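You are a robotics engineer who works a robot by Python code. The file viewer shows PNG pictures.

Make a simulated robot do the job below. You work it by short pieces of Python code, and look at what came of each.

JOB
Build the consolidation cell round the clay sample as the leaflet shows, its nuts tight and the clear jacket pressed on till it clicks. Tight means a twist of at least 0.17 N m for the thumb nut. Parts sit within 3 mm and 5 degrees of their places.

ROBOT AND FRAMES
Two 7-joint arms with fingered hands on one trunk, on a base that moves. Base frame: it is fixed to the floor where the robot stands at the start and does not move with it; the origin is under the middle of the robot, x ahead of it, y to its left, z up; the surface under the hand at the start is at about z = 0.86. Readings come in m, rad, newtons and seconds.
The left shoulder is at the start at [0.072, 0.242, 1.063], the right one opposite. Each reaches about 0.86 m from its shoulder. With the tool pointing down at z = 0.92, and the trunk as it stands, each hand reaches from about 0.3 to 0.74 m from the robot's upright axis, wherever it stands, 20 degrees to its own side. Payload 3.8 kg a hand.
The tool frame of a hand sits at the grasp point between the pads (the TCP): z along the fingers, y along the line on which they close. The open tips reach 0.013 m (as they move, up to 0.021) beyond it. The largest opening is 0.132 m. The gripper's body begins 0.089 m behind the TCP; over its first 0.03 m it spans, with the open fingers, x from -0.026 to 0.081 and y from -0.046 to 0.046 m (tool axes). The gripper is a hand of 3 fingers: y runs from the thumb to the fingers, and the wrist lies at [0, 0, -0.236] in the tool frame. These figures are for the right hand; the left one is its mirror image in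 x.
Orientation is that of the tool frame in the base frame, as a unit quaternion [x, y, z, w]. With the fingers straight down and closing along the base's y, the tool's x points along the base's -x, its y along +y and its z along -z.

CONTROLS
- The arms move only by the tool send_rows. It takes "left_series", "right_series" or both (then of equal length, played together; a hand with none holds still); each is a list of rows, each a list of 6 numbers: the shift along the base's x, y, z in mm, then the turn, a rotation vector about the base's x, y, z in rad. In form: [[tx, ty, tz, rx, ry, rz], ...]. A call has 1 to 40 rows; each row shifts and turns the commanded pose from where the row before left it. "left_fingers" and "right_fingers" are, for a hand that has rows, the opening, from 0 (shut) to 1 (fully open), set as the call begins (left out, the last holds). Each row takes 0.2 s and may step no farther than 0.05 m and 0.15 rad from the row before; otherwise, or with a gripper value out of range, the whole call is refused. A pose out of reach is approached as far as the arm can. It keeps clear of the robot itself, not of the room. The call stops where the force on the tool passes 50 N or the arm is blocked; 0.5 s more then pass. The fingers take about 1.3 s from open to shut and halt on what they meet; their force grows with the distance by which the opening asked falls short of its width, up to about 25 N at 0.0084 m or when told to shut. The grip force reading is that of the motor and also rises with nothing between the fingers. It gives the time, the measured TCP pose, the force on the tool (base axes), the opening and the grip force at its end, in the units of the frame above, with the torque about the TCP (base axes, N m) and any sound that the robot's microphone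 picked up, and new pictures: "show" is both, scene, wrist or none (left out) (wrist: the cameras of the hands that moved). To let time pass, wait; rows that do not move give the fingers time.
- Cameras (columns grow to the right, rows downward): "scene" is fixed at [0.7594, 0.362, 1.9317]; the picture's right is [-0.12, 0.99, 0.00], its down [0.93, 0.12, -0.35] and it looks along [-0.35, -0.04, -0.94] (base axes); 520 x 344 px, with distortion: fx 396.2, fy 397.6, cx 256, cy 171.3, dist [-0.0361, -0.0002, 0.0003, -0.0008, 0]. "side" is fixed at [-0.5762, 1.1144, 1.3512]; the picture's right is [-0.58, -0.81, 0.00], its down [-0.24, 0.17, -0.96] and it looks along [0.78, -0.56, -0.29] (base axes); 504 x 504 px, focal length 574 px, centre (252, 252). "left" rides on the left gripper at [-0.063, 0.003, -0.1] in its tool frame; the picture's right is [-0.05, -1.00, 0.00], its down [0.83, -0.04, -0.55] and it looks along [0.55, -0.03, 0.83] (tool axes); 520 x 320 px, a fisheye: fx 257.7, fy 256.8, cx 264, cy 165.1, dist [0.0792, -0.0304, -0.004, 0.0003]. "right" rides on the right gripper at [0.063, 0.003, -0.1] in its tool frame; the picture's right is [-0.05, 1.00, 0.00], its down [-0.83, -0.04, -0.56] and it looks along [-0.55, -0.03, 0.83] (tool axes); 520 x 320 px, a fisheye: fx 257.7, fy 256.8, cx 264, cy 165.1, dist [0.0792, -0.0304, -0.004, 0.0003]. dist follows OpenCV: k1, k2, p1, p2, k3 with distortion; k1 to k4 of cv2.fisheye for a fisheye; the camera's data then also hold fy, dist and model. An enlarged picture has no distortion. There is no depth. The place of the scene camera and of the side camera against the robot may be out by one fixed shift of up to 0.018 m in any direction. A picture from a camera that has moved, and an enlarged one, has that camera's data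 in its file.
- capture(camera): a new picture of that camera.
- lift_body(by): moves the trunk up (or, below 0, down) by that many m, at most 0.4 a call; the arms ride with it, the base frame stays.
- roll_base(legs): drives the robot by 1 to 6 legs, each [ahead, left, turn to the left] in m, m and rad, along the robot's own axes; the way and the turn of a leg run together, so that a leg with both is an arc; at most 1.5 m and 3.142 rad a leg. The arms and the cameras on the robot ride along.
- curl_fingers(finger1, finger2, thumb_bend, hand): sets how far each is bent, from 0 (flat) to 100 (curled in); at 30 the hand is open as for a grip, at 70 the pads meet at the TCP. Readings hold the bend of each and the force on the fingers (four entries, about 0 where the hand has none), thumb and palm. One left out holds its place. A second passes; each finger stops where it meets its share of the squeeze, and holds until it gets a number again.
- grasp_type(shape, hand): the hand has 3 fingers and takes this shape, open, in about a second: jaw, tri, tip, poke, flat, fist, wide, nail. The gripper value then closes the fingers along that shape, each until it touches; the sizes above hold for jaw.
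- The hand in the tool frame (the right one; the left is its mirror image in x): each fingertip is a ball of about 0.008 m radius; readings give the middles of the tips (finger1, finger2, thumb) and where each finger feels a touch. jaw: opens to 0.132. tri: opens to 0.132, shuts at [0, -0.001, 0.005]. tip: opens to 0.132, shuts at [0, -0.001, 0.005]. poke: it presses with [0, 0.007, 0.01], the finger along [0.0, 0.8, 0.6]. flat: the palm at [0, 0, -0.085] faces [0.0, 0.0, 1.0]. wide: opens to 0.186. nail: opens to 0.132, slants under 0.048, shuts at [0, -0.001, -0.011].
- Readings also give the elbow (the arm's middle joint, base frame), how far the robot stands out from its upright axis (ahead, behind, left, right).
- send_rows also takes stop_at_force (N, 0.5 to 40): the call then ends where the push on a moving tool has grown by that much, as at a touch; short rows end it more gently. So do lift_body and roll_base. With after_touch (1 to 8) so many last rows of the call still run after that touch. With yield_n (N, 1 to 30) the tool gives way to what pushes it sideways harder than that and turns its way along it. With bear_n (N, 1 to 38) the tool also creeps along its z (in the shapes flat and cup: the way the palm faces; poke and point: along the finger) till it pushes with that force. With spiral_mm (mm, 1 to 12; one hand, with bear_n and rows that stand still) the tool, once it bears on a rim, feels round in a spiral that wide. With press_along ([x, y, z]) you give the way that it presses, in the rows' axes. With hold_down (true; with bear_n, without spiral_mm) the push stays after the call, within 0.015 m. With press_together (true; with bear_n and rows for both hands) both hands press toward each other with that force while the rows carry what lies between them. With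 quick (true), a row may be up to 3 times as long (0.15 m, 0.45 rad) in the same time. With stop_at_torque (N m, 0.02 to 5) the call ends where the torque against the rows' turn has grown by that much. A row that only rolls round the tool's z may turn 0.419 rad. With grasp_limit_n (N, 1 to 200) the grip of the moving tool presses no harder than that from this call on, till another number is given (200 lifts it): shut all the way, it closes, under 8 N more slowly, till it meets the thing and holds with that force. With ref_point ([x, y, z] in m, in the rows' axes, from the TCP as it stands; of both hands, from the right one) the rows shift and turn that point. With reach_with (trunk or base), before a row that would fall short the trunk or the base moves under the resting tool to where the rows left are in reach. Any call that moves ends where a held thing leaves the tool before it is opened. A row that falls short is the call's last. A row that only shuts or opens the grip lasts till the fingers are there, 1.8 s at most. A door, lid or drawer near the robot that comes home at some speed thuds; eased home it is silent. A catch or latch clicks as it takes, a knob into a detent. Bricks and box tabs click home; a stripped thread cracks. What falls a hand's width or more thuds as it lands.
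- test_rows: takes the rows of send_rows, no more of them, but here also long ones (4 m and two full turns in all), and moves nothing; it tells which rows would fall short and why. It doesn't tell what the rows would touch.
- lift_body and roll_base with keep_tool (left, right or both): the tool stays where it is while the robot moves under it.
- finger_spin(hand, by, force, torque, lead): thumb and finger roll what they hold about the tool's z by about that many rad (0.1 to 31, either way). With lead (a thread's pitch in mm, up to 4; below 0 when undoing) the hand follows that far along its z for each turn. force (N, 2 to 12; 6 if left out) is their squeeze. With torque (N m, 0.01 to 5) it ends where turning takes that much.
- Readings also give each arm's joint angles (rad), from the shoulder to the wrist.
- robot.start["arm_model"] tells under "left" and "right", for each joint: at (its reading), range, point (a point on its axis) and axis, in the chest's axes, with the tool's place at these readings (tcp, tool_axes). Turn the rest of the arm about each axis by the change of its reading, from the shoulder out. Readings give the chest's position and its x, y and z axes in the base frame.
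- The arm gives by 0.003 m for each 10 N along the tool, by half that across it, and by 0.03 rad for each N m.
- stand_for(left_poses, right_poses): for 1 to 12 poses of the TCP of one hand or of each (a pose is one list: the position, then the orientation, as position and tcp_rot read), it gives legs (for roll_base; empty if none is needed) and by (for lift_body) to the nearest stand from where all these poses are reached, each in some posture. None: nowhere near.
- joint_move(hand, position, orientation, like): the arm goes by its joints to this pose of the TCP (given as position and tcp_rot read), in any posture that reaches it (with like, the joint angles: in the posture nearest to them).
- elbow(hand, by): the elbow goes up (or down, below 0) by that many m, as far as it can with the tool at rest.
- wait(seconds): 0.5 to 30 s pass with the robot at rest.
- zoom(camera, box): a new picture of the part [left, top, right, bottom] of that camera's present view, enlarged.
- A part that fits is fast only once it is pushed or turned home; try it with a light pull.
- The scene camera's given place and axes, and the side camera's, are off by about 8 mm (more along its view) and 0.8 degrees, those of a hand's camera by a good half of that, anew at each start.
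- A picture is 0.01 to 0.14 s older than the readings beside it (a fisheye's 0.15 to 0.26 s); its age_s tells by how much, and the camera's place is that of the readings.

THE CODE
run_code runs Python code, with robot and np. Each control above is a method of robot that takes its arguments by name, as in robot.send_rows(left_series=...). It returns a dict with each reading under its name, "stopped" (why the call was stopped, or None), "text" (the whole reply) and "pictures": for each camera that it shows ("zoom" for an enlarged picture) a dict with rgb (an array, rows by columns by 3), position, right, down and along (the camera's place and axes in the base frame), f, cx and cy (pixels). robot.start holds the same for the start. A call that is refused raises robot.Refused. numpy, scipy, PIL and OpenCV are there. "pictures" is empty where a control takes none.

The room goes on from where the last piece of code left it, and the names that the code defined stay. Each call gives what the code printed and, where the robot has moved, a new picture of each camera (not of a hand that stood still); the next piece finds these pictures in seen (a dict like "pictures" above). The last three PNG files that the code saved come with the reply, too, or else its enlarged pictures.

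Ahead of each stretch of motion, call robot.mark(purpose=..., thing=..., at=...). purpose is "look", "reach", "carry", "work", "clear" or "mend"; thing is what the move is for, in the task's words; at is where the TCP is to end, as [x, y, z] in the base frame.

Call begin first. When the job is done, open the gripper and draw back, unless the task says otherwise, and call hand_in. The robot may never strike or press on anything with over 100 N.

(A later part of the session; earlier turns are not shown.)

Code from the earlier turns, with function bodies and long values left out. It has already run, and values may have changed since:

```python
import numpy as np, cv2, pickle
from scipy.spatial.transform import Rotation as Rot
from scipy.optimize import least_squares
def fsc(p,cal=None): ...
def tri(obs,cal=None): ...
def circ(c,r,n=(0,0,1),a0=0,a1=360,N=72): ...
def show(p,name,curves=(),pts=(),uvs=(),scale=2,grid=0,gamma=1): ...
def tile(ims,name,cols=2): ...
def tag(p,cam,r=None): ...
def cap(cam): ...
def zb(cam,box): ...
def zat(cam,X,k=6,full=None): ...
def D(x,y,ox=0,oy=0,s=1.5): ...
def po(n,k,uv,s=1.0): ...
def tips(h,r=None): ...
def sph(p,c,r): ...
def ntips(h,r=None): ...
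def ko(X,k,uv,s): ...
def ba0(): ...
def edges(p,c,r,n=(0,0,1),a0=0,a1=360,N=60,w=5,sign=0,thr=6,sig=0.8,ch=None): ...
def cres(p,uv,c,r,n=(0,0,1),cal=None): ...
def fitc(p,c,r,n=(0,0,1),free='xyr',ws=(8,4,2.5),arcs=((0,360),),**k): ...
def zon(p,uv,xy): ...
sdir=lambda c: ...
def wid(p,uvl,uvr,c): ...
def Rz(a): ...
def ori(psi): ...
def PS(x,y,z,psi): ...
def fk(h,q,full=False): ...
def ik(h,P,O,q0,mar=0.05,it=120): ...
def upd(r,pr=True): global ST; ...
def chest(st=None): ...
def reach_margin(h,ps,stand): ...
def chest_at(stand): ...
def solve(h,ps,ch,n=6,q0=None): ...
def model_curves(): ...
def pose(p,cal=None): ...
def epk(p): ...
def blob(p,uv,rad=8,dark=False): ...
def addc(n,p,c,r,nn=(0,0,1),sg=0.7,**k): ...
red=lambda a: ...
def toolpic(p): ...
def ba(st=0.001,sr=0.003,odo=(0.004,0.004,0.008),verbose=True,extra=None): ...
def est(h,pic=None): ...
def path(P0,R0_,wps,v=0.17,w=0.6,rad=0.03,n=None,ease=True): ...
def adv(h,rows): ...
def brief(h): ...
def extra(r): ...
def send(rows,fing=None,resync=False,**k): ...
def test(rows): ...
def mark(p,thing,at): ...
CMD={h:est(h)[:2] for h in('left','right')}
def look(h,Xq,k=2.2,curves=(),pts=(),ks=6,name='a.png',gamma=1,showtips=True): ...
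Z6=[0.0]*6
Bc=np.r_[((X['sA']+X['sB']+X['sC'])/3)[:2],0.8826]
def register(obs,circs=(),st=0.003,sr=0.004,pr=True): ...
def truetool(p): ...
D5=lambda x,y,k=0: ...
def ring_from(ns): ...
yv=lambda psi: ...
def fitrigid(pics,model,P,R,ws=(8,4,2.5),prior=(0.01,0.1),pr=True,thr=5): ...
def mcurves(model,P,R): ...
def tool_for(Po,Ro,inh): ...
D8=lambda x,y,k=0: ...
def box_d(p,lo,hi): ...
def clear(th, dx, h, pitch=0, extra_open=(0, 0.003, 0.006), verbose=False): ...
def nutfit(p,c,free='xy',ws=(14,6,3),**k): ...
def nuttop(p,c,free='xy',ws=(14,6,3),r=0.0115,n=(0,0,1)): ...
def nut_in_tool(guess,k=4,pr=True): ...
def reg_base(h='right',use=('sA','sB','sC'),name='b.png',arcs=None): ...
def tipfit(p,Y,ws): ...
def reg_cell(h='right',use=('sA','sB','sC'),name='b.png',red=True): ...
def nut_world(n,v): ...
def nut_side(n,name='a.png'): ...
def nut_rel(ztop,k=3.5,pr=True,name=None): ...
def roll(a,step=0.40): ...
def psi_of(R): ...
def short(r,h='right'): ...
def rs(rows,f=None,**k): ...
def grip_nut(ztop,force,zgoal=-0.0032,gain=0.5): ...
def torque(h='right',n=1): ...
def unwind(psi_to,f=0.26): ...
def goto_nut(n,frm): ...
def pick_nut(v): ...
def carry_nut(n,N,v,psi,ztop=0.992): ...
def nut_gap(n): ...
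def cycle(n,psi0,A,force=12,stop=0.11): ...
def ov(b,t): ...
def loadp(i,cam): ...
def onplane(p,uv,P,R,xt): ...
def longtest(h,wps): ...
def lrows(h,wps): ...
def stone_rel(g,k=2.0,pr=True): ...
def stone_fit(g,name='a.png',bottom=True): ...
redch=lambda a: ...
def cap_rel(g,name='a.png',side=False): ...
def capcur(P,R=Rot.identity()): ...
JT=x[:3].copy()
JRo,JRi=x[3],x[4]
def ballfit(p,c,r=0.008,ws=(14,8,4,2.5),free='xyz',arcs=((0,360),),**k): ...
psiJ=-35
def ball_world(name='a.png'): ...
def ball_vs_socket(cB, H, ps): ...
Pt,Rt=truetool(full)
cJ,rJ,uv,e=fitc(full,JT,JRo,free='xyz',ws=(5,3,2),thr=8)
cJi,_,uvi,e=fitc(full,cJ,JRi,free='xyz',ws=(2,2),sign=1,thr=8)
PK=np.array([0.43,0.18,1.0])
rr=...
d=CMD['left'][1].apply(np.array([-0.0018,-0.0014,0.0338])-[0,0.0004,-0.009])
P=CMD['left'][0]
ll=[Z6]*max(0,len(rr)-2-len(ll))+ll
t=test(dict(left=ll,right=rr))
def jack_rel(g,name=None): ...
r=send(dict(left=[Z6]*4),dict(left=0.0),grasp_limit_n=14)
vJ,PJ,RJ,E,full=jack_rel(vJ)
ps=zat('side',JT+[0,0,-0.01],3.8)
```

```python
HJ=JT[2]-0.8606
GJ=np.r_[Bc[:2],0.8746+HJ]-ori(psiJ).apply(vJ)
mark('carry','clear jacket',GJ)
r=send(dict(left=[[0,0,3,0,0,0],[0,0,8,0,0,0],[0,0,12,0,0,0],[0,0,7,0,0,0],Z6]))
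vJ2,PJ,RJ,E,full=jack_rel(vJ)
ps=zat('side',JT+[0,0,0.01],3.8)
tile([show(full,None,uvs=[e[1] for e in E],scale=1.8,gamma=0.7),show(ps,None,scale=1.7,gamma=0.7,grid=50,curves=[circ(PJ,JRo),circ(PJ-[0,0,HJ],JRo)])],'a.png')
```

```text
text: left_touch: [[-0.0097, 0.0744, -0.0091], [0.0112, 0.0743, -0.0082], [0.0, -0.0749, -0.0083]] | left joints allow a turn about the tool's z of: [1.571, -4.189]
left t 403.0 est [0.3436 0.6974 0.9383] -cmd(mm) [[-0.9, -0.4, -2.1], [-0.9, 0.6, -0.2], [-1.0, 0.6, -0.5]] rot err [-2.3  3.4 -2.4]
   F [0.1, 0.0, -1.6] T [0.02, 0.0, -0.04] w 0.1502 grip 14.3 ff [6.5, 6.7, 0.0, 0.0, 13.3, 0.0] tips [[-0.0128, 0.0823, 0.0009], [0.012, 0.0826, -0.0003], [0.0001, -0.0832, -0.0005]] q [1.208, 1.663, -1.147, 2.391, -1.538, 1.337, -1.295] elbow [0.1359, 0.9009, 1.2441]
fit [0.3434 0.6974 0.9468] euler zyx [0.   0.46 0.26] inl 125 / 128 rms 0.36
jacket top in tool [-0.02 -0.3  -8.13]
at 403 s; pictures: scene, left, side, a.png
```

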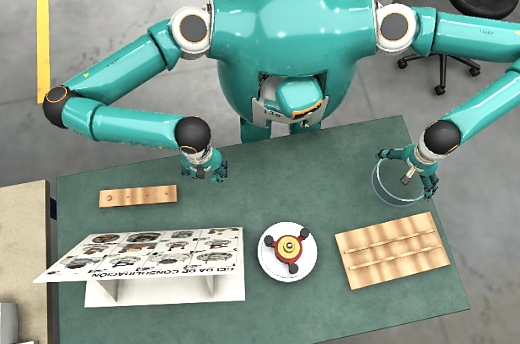

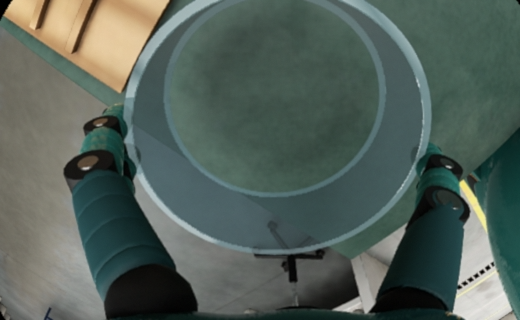

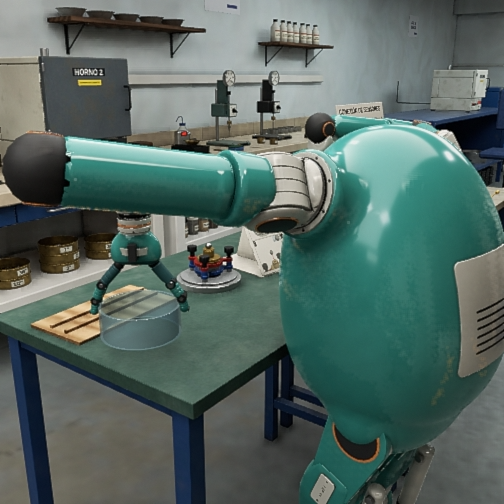

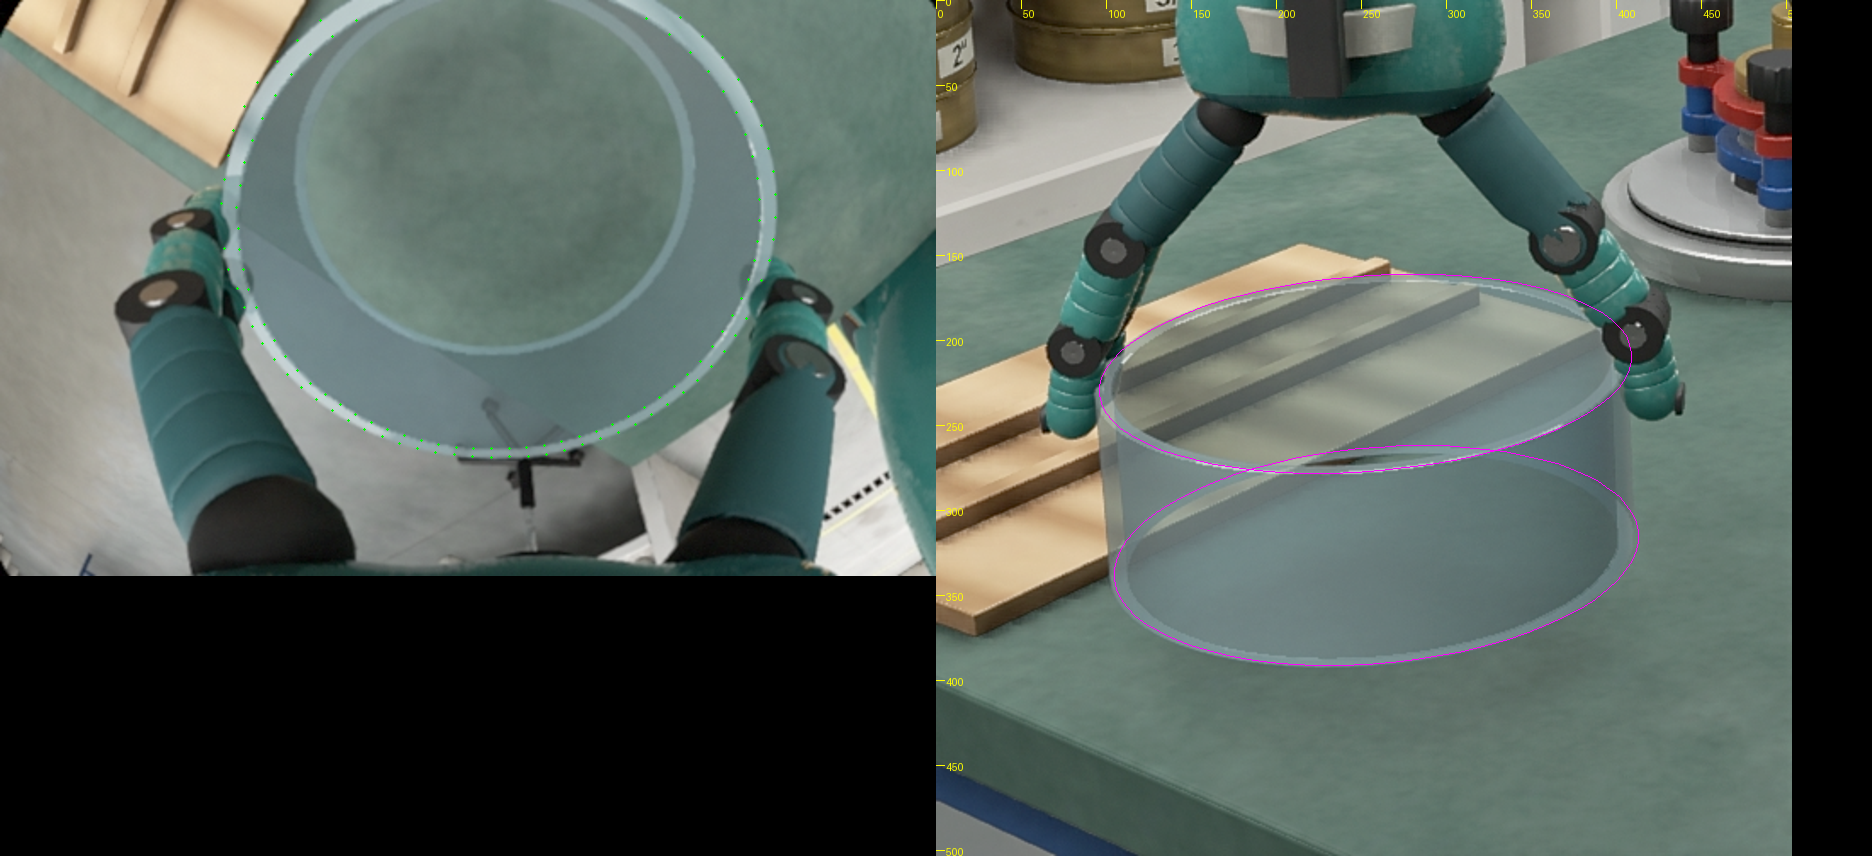

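```python
vJ=vJ2; P=CMD['left'][0]; G=np.r_[Bc[:2],0.953+HJ]-ori(psiJ).apply(vJ)+[0.0003,0,0.001]
mid=lambda f,z:np.r_[P[:2]+f*(G[:2]-P[:2]),z]
rows=path(*CMD['left'],[(mid(0.10,0.985),None),(mid(0.42,1.032),None),(mid(1,1.032),None),(G,None)],v=0.15,rad=0.012)+[Z6,Z6]
t=test(dict(left=rows)); assert 'every row' in t['text']
r=send(dict(left=rows))
full=cap('left'); H=zb('left',[124,0,404,280]); ps=zat('side',Bc+[0,0,0.06],5.2); Pt,Rt=truetool(full); PJ=Pt+Rt.apply(vJ)
cur=[circ(PJ,JRo),circ(PJ-[0,0,HJ],JRi),circ(Bc,0.0695)]
tile([show(H,None,curves=cur,scale=1.7,gamma=0.7,grid=50),show(ps,None,scale=1.7,gamma=0.7,grid=50,curves=cur)],'a.png')
```

```text
test: every row is in reach
left fingertips at the last pose, as now bent (base frame): [[0.63, 0.469, 1.001], [0.61, 0.483, 1.002], [0.525, 0.341, 1.003]]
  text: left_mean force: [-0.24, 0.05, -1.71] | left_touch: [[-0.0106, 0.0747, -0.0089], [0.0111, 0.0747, -0.009], [-0.0004, -0.0761, -0.0091]] | right_mean force: [-0.08, -0.2, -0.07] | left joints allow a turn about the tool's z of: [1.745, -4.189]
left t 407.1 est [0.5729 0.4099 1.0021] -cmd(mm) [[0.8, 1.0, -1.5], [-0.8, 1.6, -0.5], [-0.3, 0.8, -0.7]] rot err [-2.5  3.2 -3.5]
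   F [0.3, -0.2, -2.0] T [0.02, 0.02, -0.02] w 0.1522 grip 14.2 ff [6.0, 7.3, 0.0, 0.0, 13.2, 0.0] tips [[-0.0118, 0.0808, 0.0013], [0.0122, 0.0804, 0.0008], [0.0001, -0.0832, -0.0005]] q [1.735, 0.511, -1.241, 1.347, -1.506, 1.627, -1.129] elbow [0.4023, 0.6522, 1.2191]
at 407 s; pictures: scene, left, side, a.png
```

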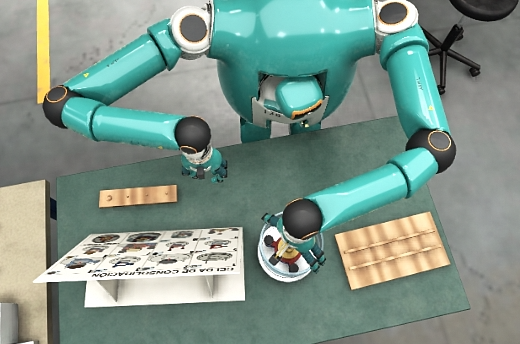

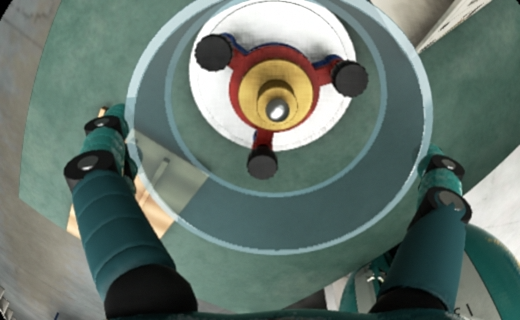

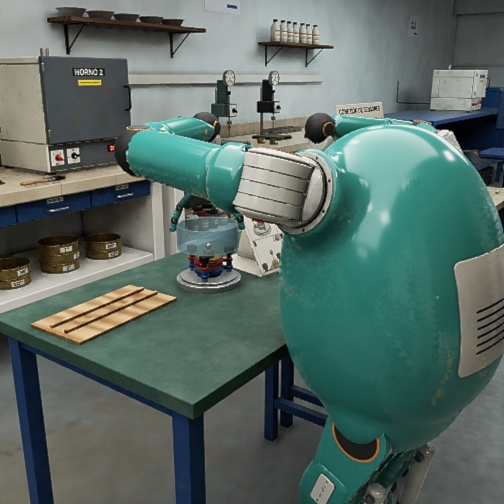

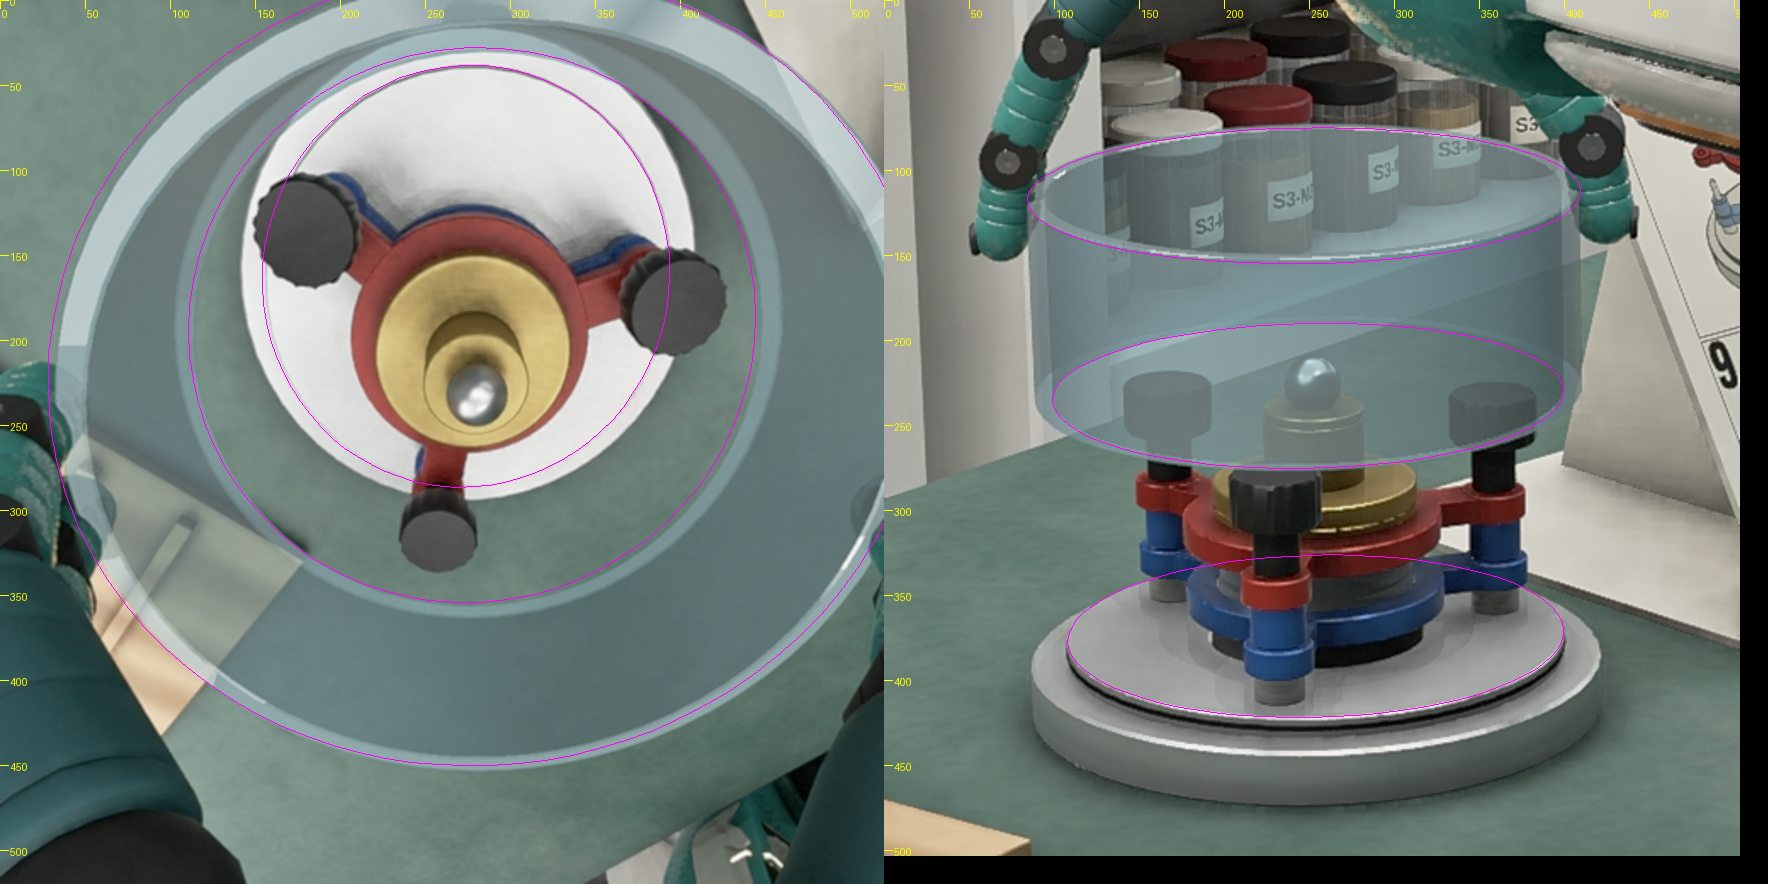

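```python
def jack_world(g,name='a.png',zs=0.06,ks=5.2,reg=True):
    if reg: Pt,Rt=reg_cell('left',use=())
    full=cap('left'); Pt,Rt=truetool(full); H=zb('left',[134,0,414,280]); ps=zat('side',Bc+[0,0,zs],ks)
    P=Pt+Rt.apply(g); nv=np.zeros(2)
    for w in(6,3,2.5):
        n=np.r_[nv,1]; n/=np.linalg.norm(n); E=[]
        def add(p,dz,r,arcs,ww=1,**k):
            for a0,a1 in arcs:
                uv=edges(p,P-dz*n,r,n,a0,a1,N=max(6,int((a1-a0)/4)),w=max(2,w*ww),**k)
                if len(uv)>3: E.append((p,uv,dz,r))
        add(H,0,JRo,[(-75,30),(85,200)],thr=6); add(H,0,JRi,[(-85,30),(85,200)],sign=1,thr=5)
        add(H,HJ,JRo,[(0,300)],ww=0.7,sign=-1,thr=3); add(H,HJ,JRi,[(0,300)],ww=0.7,thr=3)
        add(ps,0,JRo,[(-90,35),(80,215)],ww=0.6,thr=4); add(ps,HJ,JRo,[(55,245)],ww=0.6,thr=4)
        def res(x):
            n=np.r_[x[3:],1]; n/=np.linalg.norm(n)
            return np.concatenate([cres(p,uv,x[:3]-dz*n,r,n) for p,uv,dz,r in E]+[x[3:]/0.01])
        s=least_squares(res,np.r_[P,nv],x_scale=[1e-3]*3+[1e-2]*2,loss='cauchy',f_scale=max(0.6,w/4)); P=s.x[:3]; nv=s.x[3:]
    n=np.r_[nv,1]; n/=np.linalg.norm(n); B=P-HJ*n
    print('jacket foot rel boss top',((B-Bc)*1000).round(2),'tilt',np.degrees(nv).round(2),'med',np.median(np.abs(s.fun)).round(2),len(s.fun),'top in tool',(Rt.inv().apply(P-Pt)*1000).round(2))
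    cur=[circ(B,JRi,n),circ(B,JRo,n),circ(Bc,0.0695)]
    tile([show(q,None,curves=cur,uvs=[uv for p,uv,_,_ in E if p is q],scale=1.7,gamma=0.7) for q in(H,ps)],name); return P,n,B
PJ,nJ,BJ=jack_world(vJ+[0,-0.001,0])
```

```text
registered [-0.8  0.4 -0.1 -0.5 -4.1  0.6] res [] rms 0.27
tool [0.5723 0.4099 1.002 ] [-0.74  1.14 -1.05] [-1.8  1.1 -3.6]
jacket foot rel boss top [-1.2   0.34 70.68] tilt [ 0.62 -0.05] med 0.33 324 top in tool [-0.39 -1.09 -8.45]
at 407 s; pictures: a.png
```

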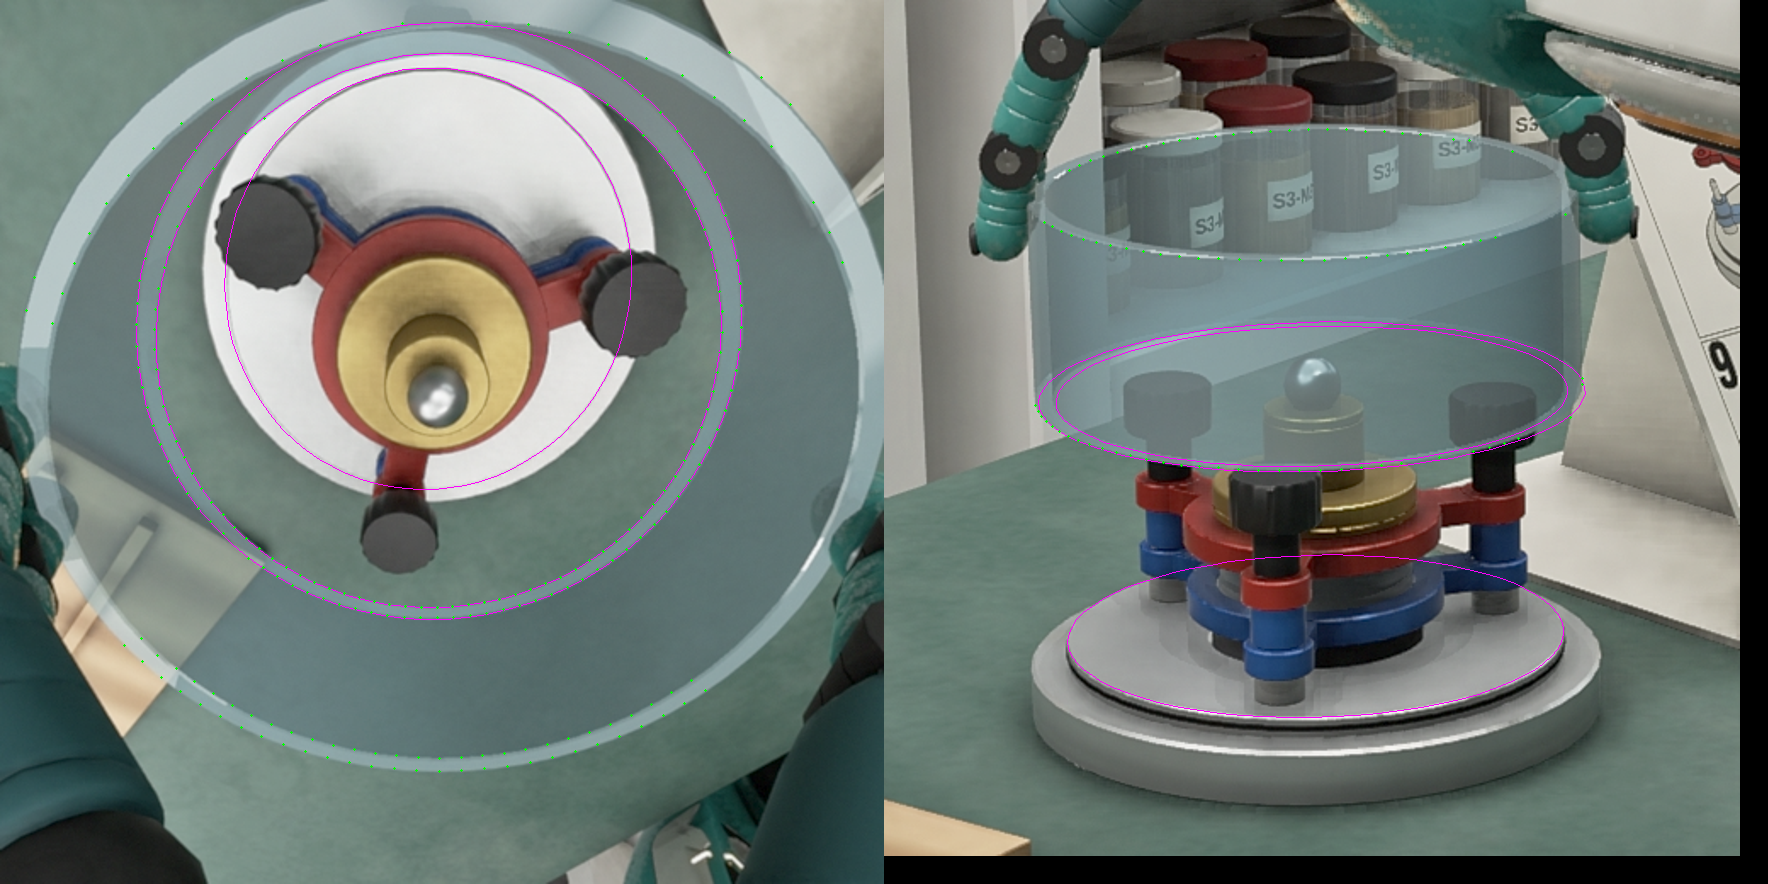

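```python
vJ=np.array([-0.0004,-0.0011,-0.0084]); P=CMD['left'][0]; RJc=Rot.from_rotvec([0,-0.009,0])*CMD['left'][1]
rows=path(*CMD['left'],[(P+[0.0004,-0.0006,-0.008],RJc),(P+[0.0004,-0.0006,-0.0665],None)],v=0.025,w=0.1,rad=0.002)+[Z6,Z6]
r=send(dict(left=rows),stop_at_force=4)
PJ,nJ,BJ=jack_world(vJ,zs=0.02)
```

```text
text: left_mean force: [0.24, -0.41, -1.32] | left_touch: [[-0.01, 0.0757, -0.0094], [0.0103, 0.0748, -0.0094], [-0.0001, -0.0744, -0.0079]] | right_mean force: [-0.06, 0.43, 0.21] | left joints allow a turn about the tool's z of: [1.745, -4.014]
left t 410.9 est [0.573  0.4084 0.9354] -cmd(mm) [[-0.8, -0.1, -1.1], [-1.0, 0.1, -0.0], [0.4, 0.7, -2.1]] rot err [-1.8  4.  -1.3]
   F [-0.4, 1.0, -0.9] T [-0.02, 0.01, -0.02] w 0.1501 grip 13.8 ff [6.1, 7.3, 0.0, 0.0, 13.3, 0.0] tips [[-0.0121, 0.0817, 0.0003], [0.0119, 0.0821, -0.0001], [0.0003, -0.0832, 0.0]] q [1.641, 0.483, -1.3, 1.363, -1.593, 1.524, -1.117] elbow [0.4029, 0.6559, 1.1833]
registered [-1.5  0.2  0.5  2.7 -2.3  1.2] res [] rms 0.3
tool [0.5725 0.4093 0.9349] [-0.94  1.17 -1.63] [ 0.8  2.4 -0.9]
jacket foot rel boss top [1.27 0.52 2.95] tilt [-1.13  0.19] med 0.39 287 top in tool [-0.28  0.07 -7.79]
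at 411 s; pictures: scene, left, side, a.png
```

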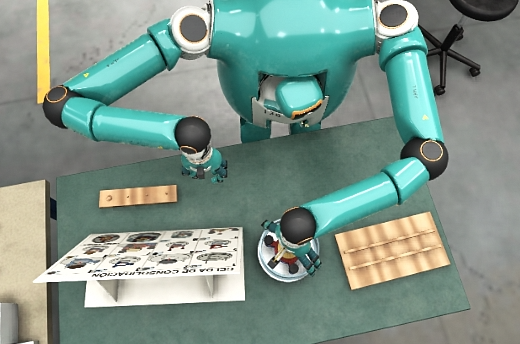

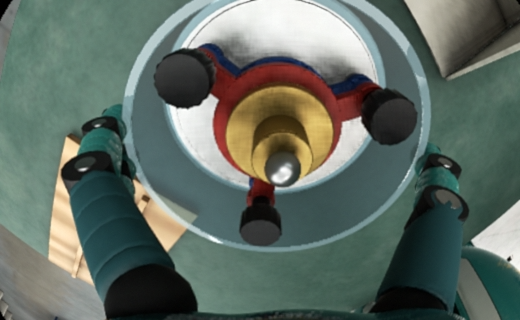

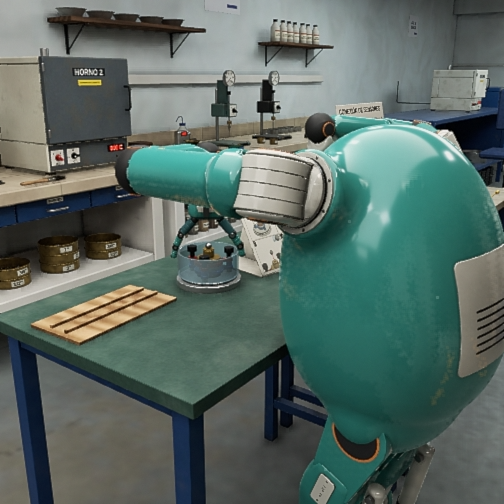

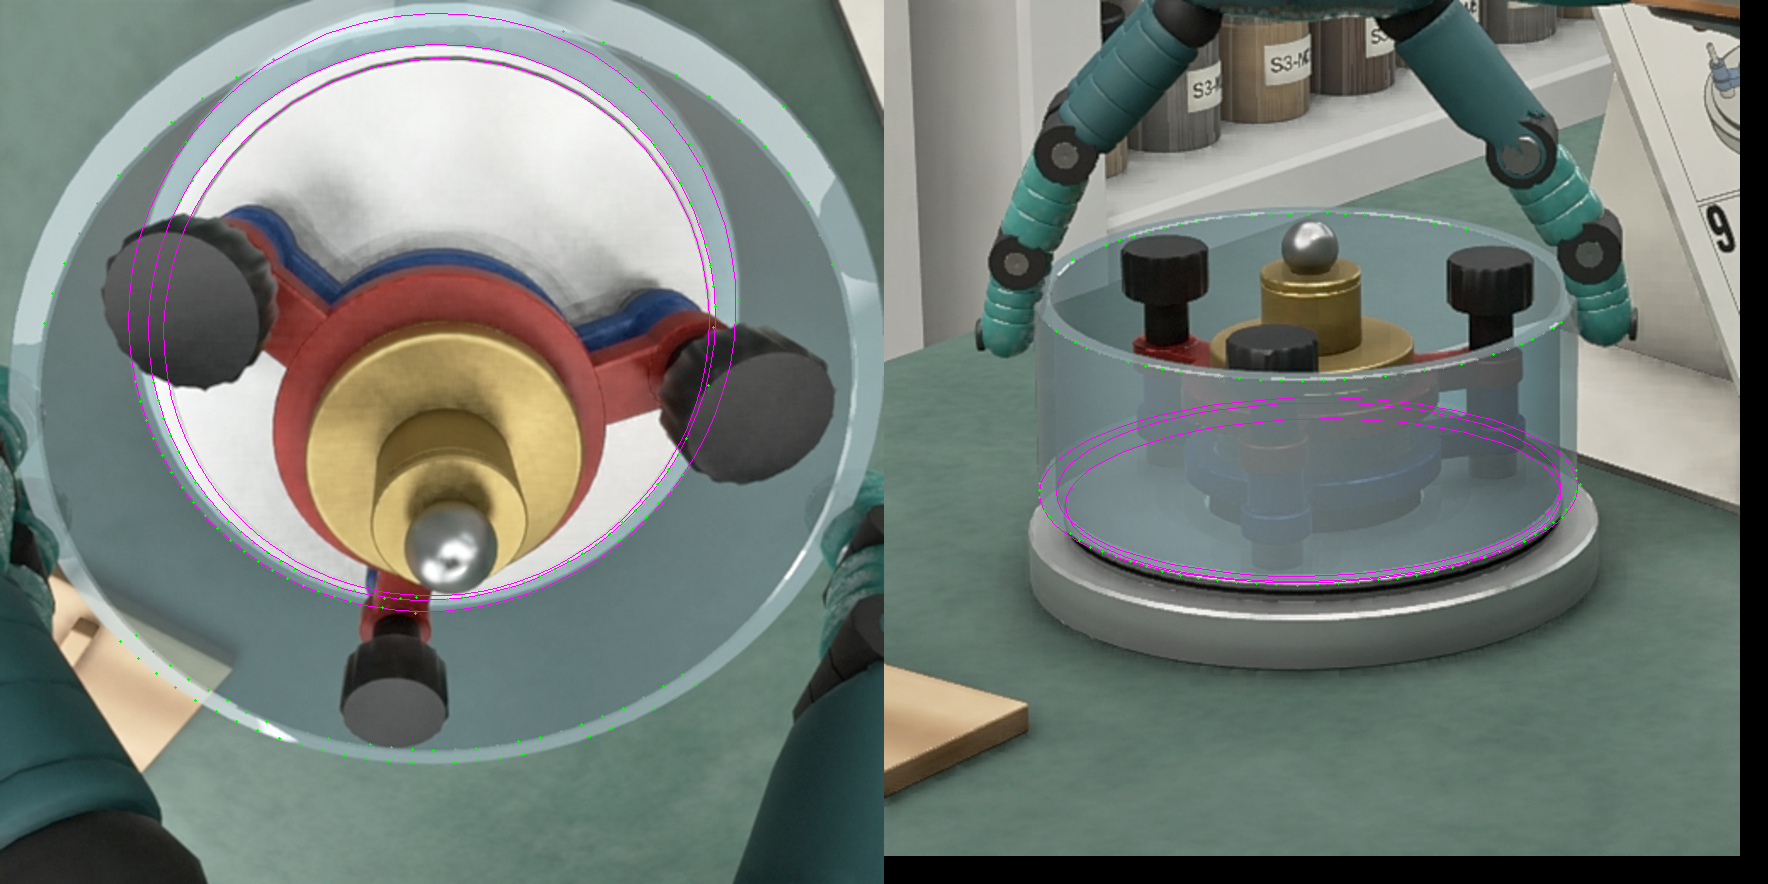

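```python
full=cap('left'); ims=[]
def cur_(): return [circ(BJ,JRi,nJ,N=200) if False else circ(BJ,JRi,nJ),circ(BJ,JRo,nJ),circ(Bc,0.0697)]
for a in(-35,5,90,190,-80):
    Y=Bc+0.0705*np.array([np.cos(np.radians(a)),np.sin(np.radians(a)),0]); ims.append(show(zat('left',Y,6,full),None,scale=0.9,gamma=1.2))
ims.append(show(zat('scene',Bc+[0,0,0.03],4),None,scale=0.9))
tile(ims,'b.png',3)
l=np.array([0.5,0.866,0]); ims=[]
for sg in(1,-1):
    p=zat('side',Bc+sg*0.066*l,20); ims.append(show(p,None,scale=1.7,gamma=0.8,grid=50,pts=[]))
tile(ims,'a.png')
```

```text
at 411 s; pictures: b.png, a.png
```

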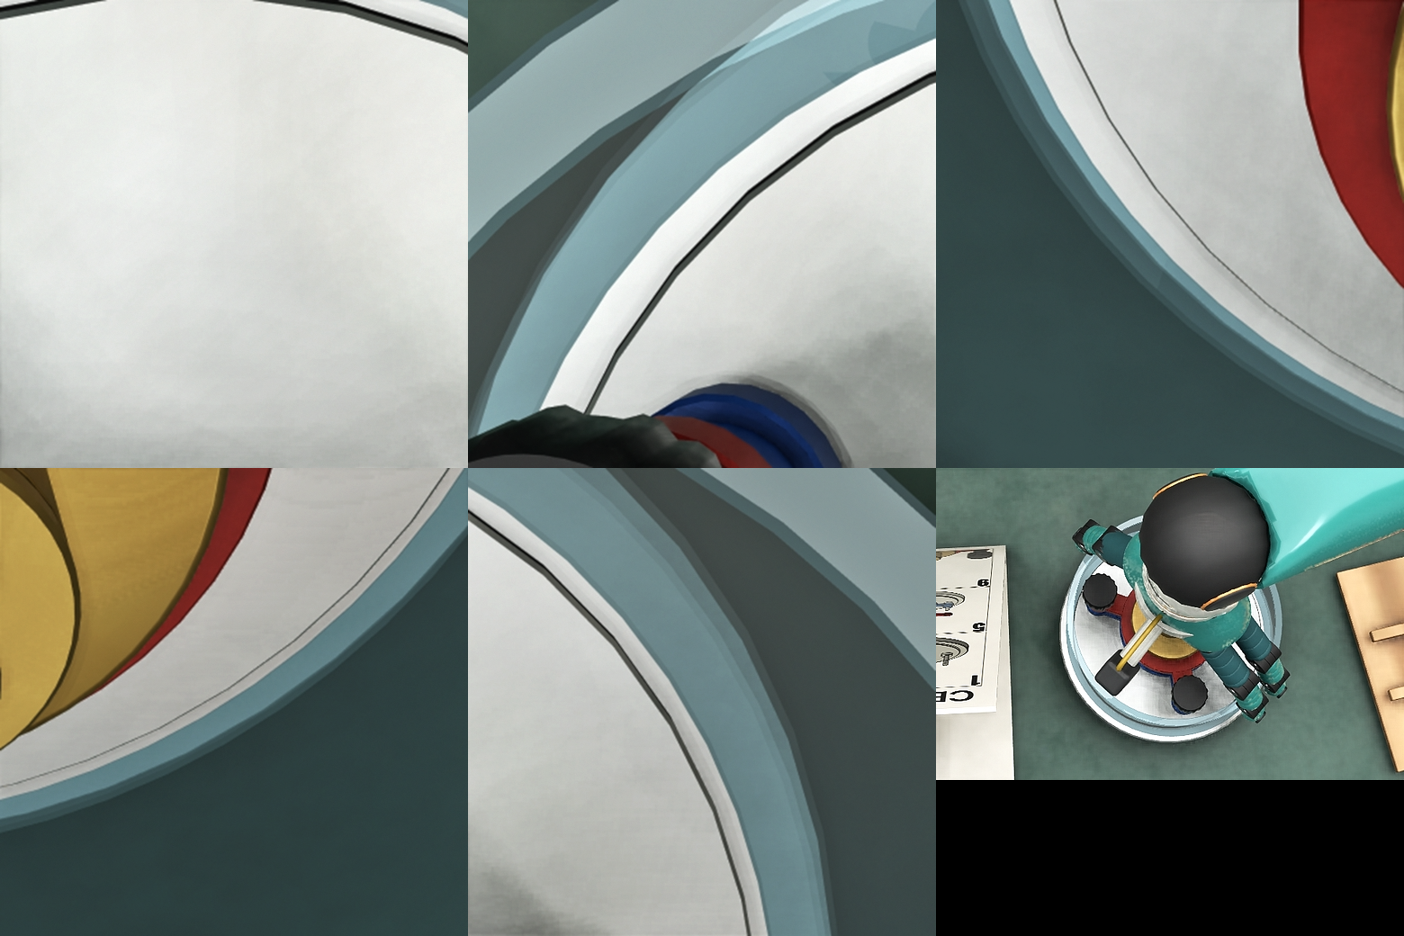

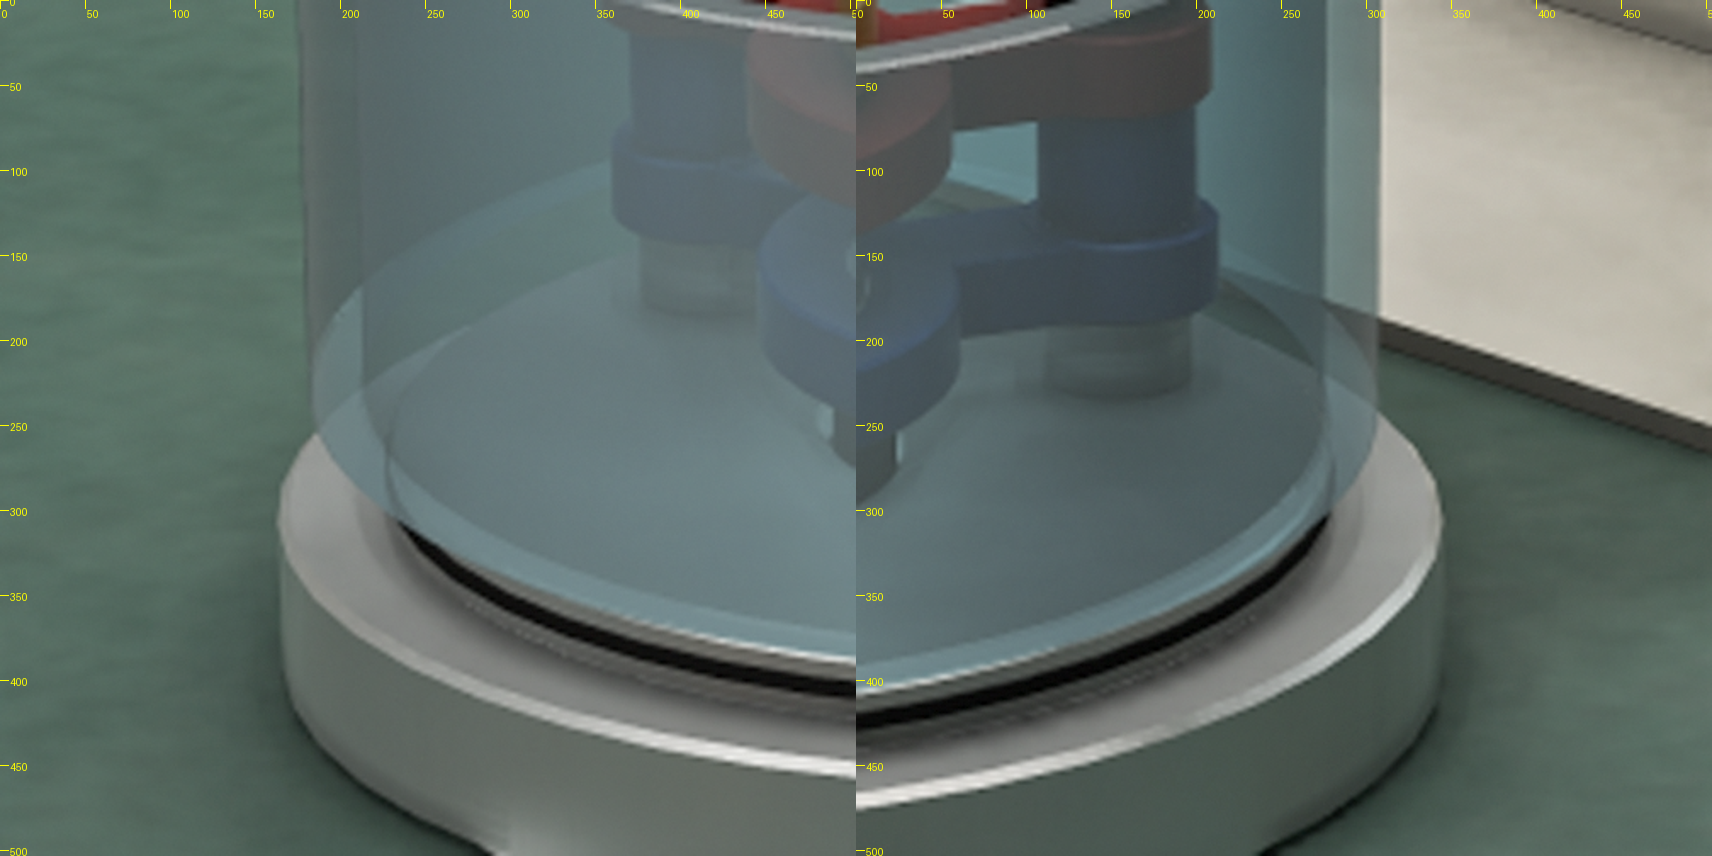

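```python
r=send(dict(left=[[-0.4,-0.5,-0.4,0.001,0.007,0],[-0.4,-0.5,-0.5,0.001,0.007,0],Z6,Z6]))
PJ,nJ,BJ=jack_world(np.array([-0.0003,0,-0.0078]),zs=0.02,name='b.png')
def sideg(name='a.png'):
    tile([show(zat('side',Bc+sg*0.066*l,20),None,scale=1.7,gamma=0.8,grid=50) for sg in(1,-1)],name)
sideg()
```

```text
text: left_mean force: [-0.04, 0.02, -1.75] | left_touch: [[-0.0097, 0.0741, -0.0092], [0.0114, 0.0739, -0.0089], [0.0, -0.0761, -0.0078]] | right_mean force: [0.39, -0.26, -0.35] | left joints allow a turn about the tool's z of: [1.745, -4.014]
left t 411.9 est [0.5716 0.4077 0.9342] -cmd(mm) [[-1.6, 0.0, -1.5], [-1.2, 0.5, -0.7], [-0.3, 1.1, -2.0]] rot err [-6.1  0.1 -2.7]
   F [-1.1, 0.6, 0.1] T [0.0, -0.02, -0.02] w 0.1527 grip 14.5 ff [5.5, 8.0, 0.1, 0.0, 13.5, 0.0] tips [[-0.0118, 0.0807, -0.0001], [0.0122, 0.0811, 0.0003], [0.0, -0.0827, -0.0003]] q [1.639, 0.478, -1.3, 1.354, -1.587, 1.527, -1.121] elbow [0.4017, 0.652, 1.1826]
registered [-0.9 -0.1 -0.1  0.1 -1.   0.7] res [] rms 0.29
tool [0.5715 0.4082 0.9335] [-1.13  1.03 -2.12] [-5.   0.5 -1.8]
jacket foot rel boss top [-0.3  -0.94  1.55] tilt [-0.24  0.07] med 0.37 272 top in tool [-0.73 -0.19 -7.8 ]
at 412 s; pictures: scene, side, b.png, a.png
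```

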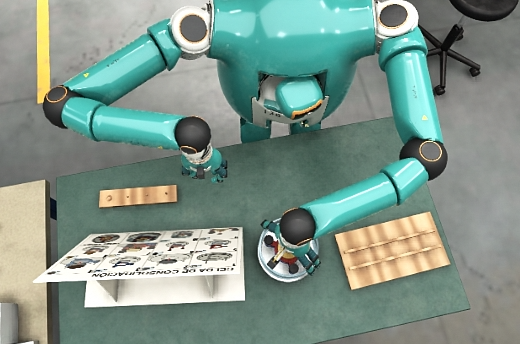

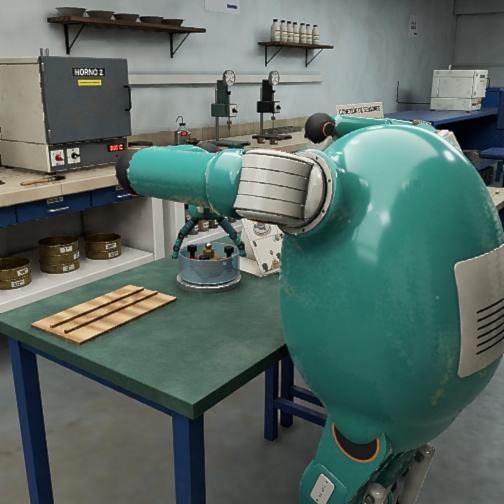

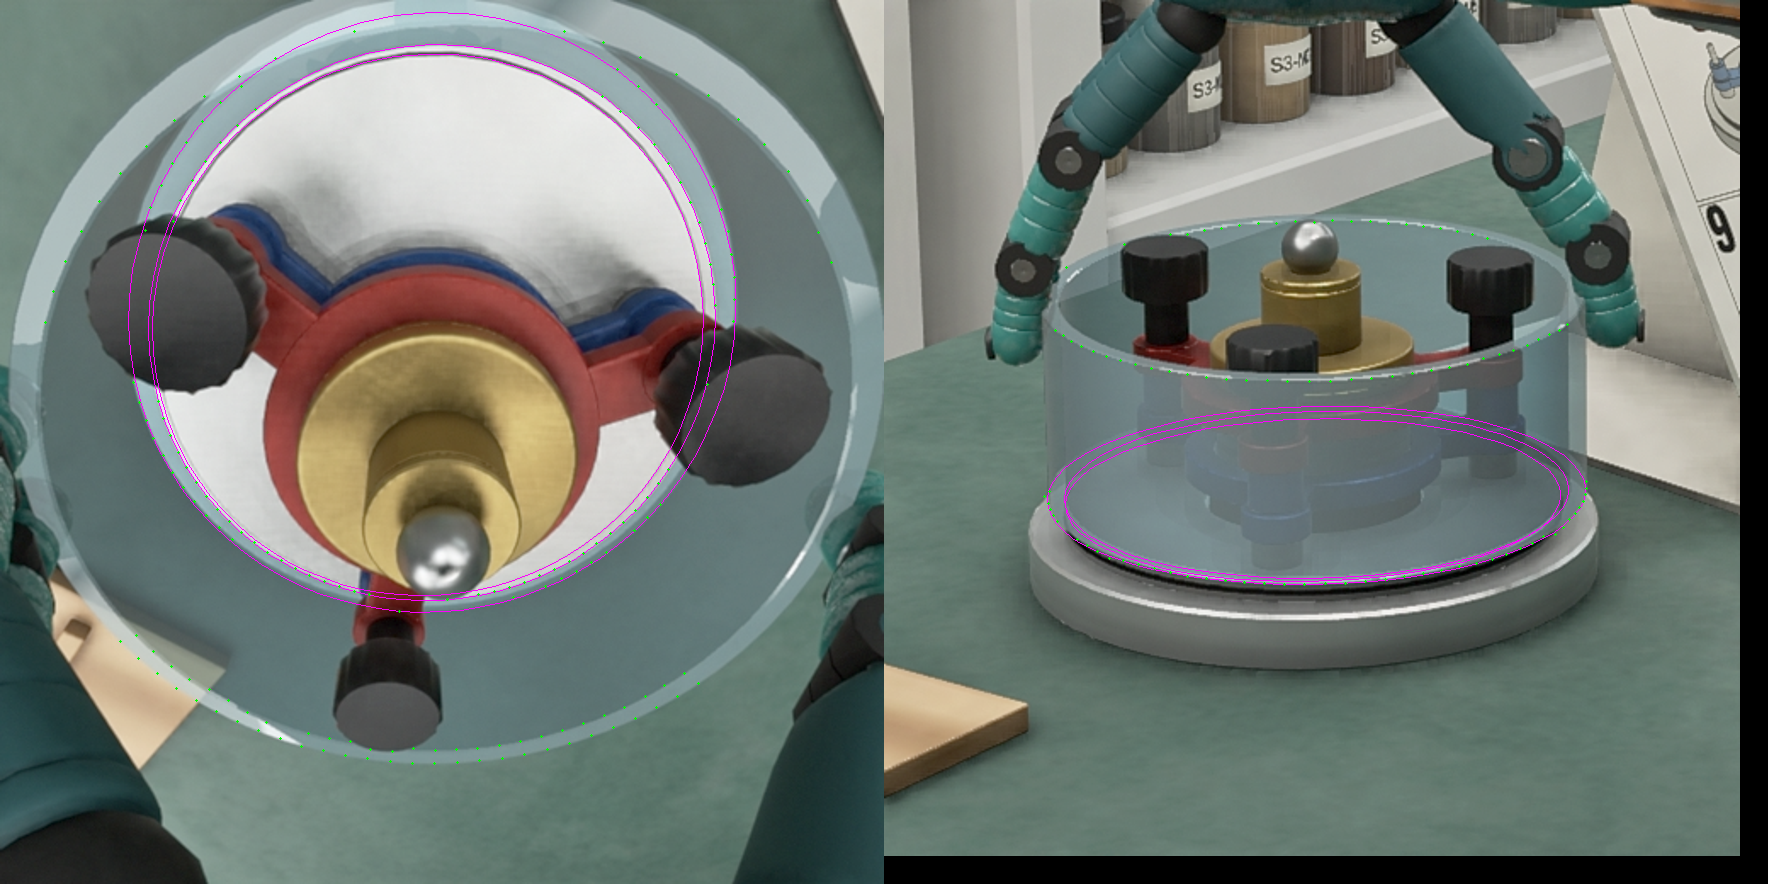

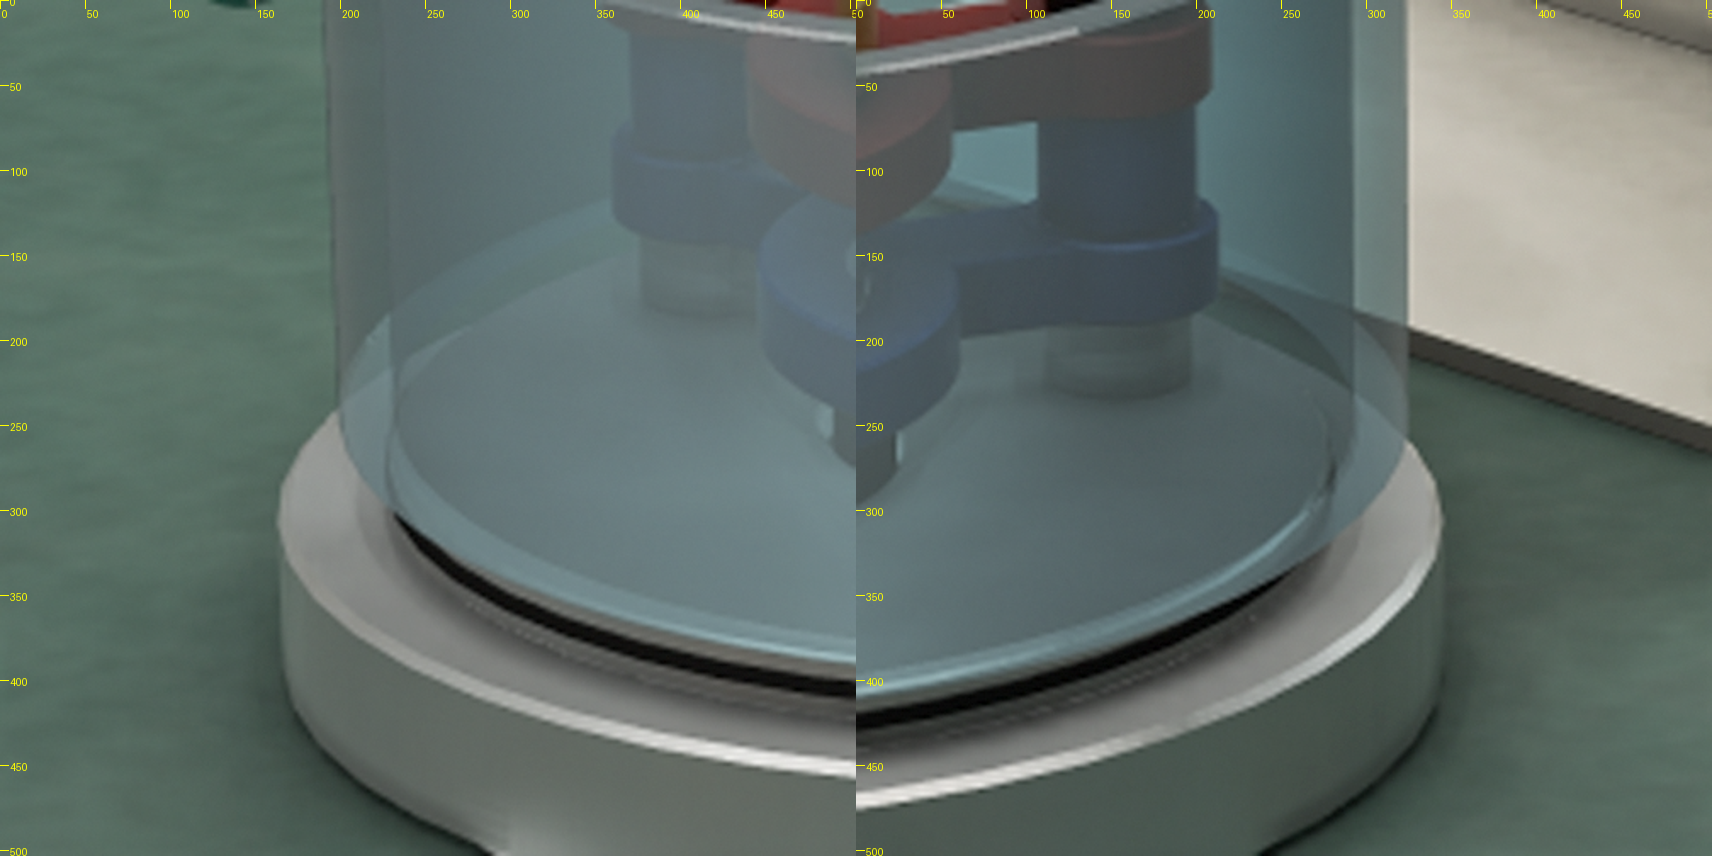

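```python
mark('work','clear jacket',GJ)
r=send(dict(left=[[0.2,0.5,-0.3,0,0,0],[0.1,0.3,-0.8,0,0,0]]+[[0,0,-1.1,0,0,0]]*9+[Z6]),stop_at_force=5)
PJ,nJ,BJ=jack_world(np.array([-0.0005,0,-0.0080]),zs=0.02,name='b.png')
sideg()
```

```text
STOPPED: stopped in row 11 (left hand): the force on the tool changed by as much as was asked; the commanded pose now lies on the row's line, as far along as the tool got
  text: left_touch: [[-0.0097, 0.0739, -0.0089], [0.0117, 0.0738, -0.009], [-0.0003, -0.0756, -0.0083]] | left joints allow a turn about the tool's z of: [1.745, -4.189] | stopped in row 11 (left hand): the force on the tool changed by as much as was asked; the commanded pose now lies on the row's line, as far along as the tool got
left t 414.7 est [0.573  0.4084 0.9267] -cmd(mm) [[0.3, 0.0, 1.5], [-0.9, 0.9, 2.3], [0.7, 0.4, 2.3]] rot err [-4.9 -1.  -1.3]
   F [0.8, -0.9, 0.4] T [0.02, 0.02, 0.02] w 0.1508 grip 13.7 ff [5.2, 7.0, 0.1, 0.0, 12.5, 0.0] tips [[-0.012, 0.0817, -0.0003], [0.0122, 0.0815, -0.0005], [0.0, -0.0827, -0.0003]] q [1.628, 0.475, -1.307, 1.349, -1.595, 1.517, -1.126] elbow [0.4037, 0.6529, 1.1801]
registered [-1.6  0.7 -0.7  1.2 -2.4  0.3] res [] rms 0.28
tool [0.5723 0.4091 0.9262] [-0.64  0.74 -0.5 ] [-3.4 -2.5 -1.4]
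jacket foot rel boss top [-0.63  0.06 -5.39] tilt [ 0.53 -0.06] med 0.65 262 top in tool [-0.5  -0.44 -8.19]
at 415 s; pictures: scene, left, side, b.png, a.png
```

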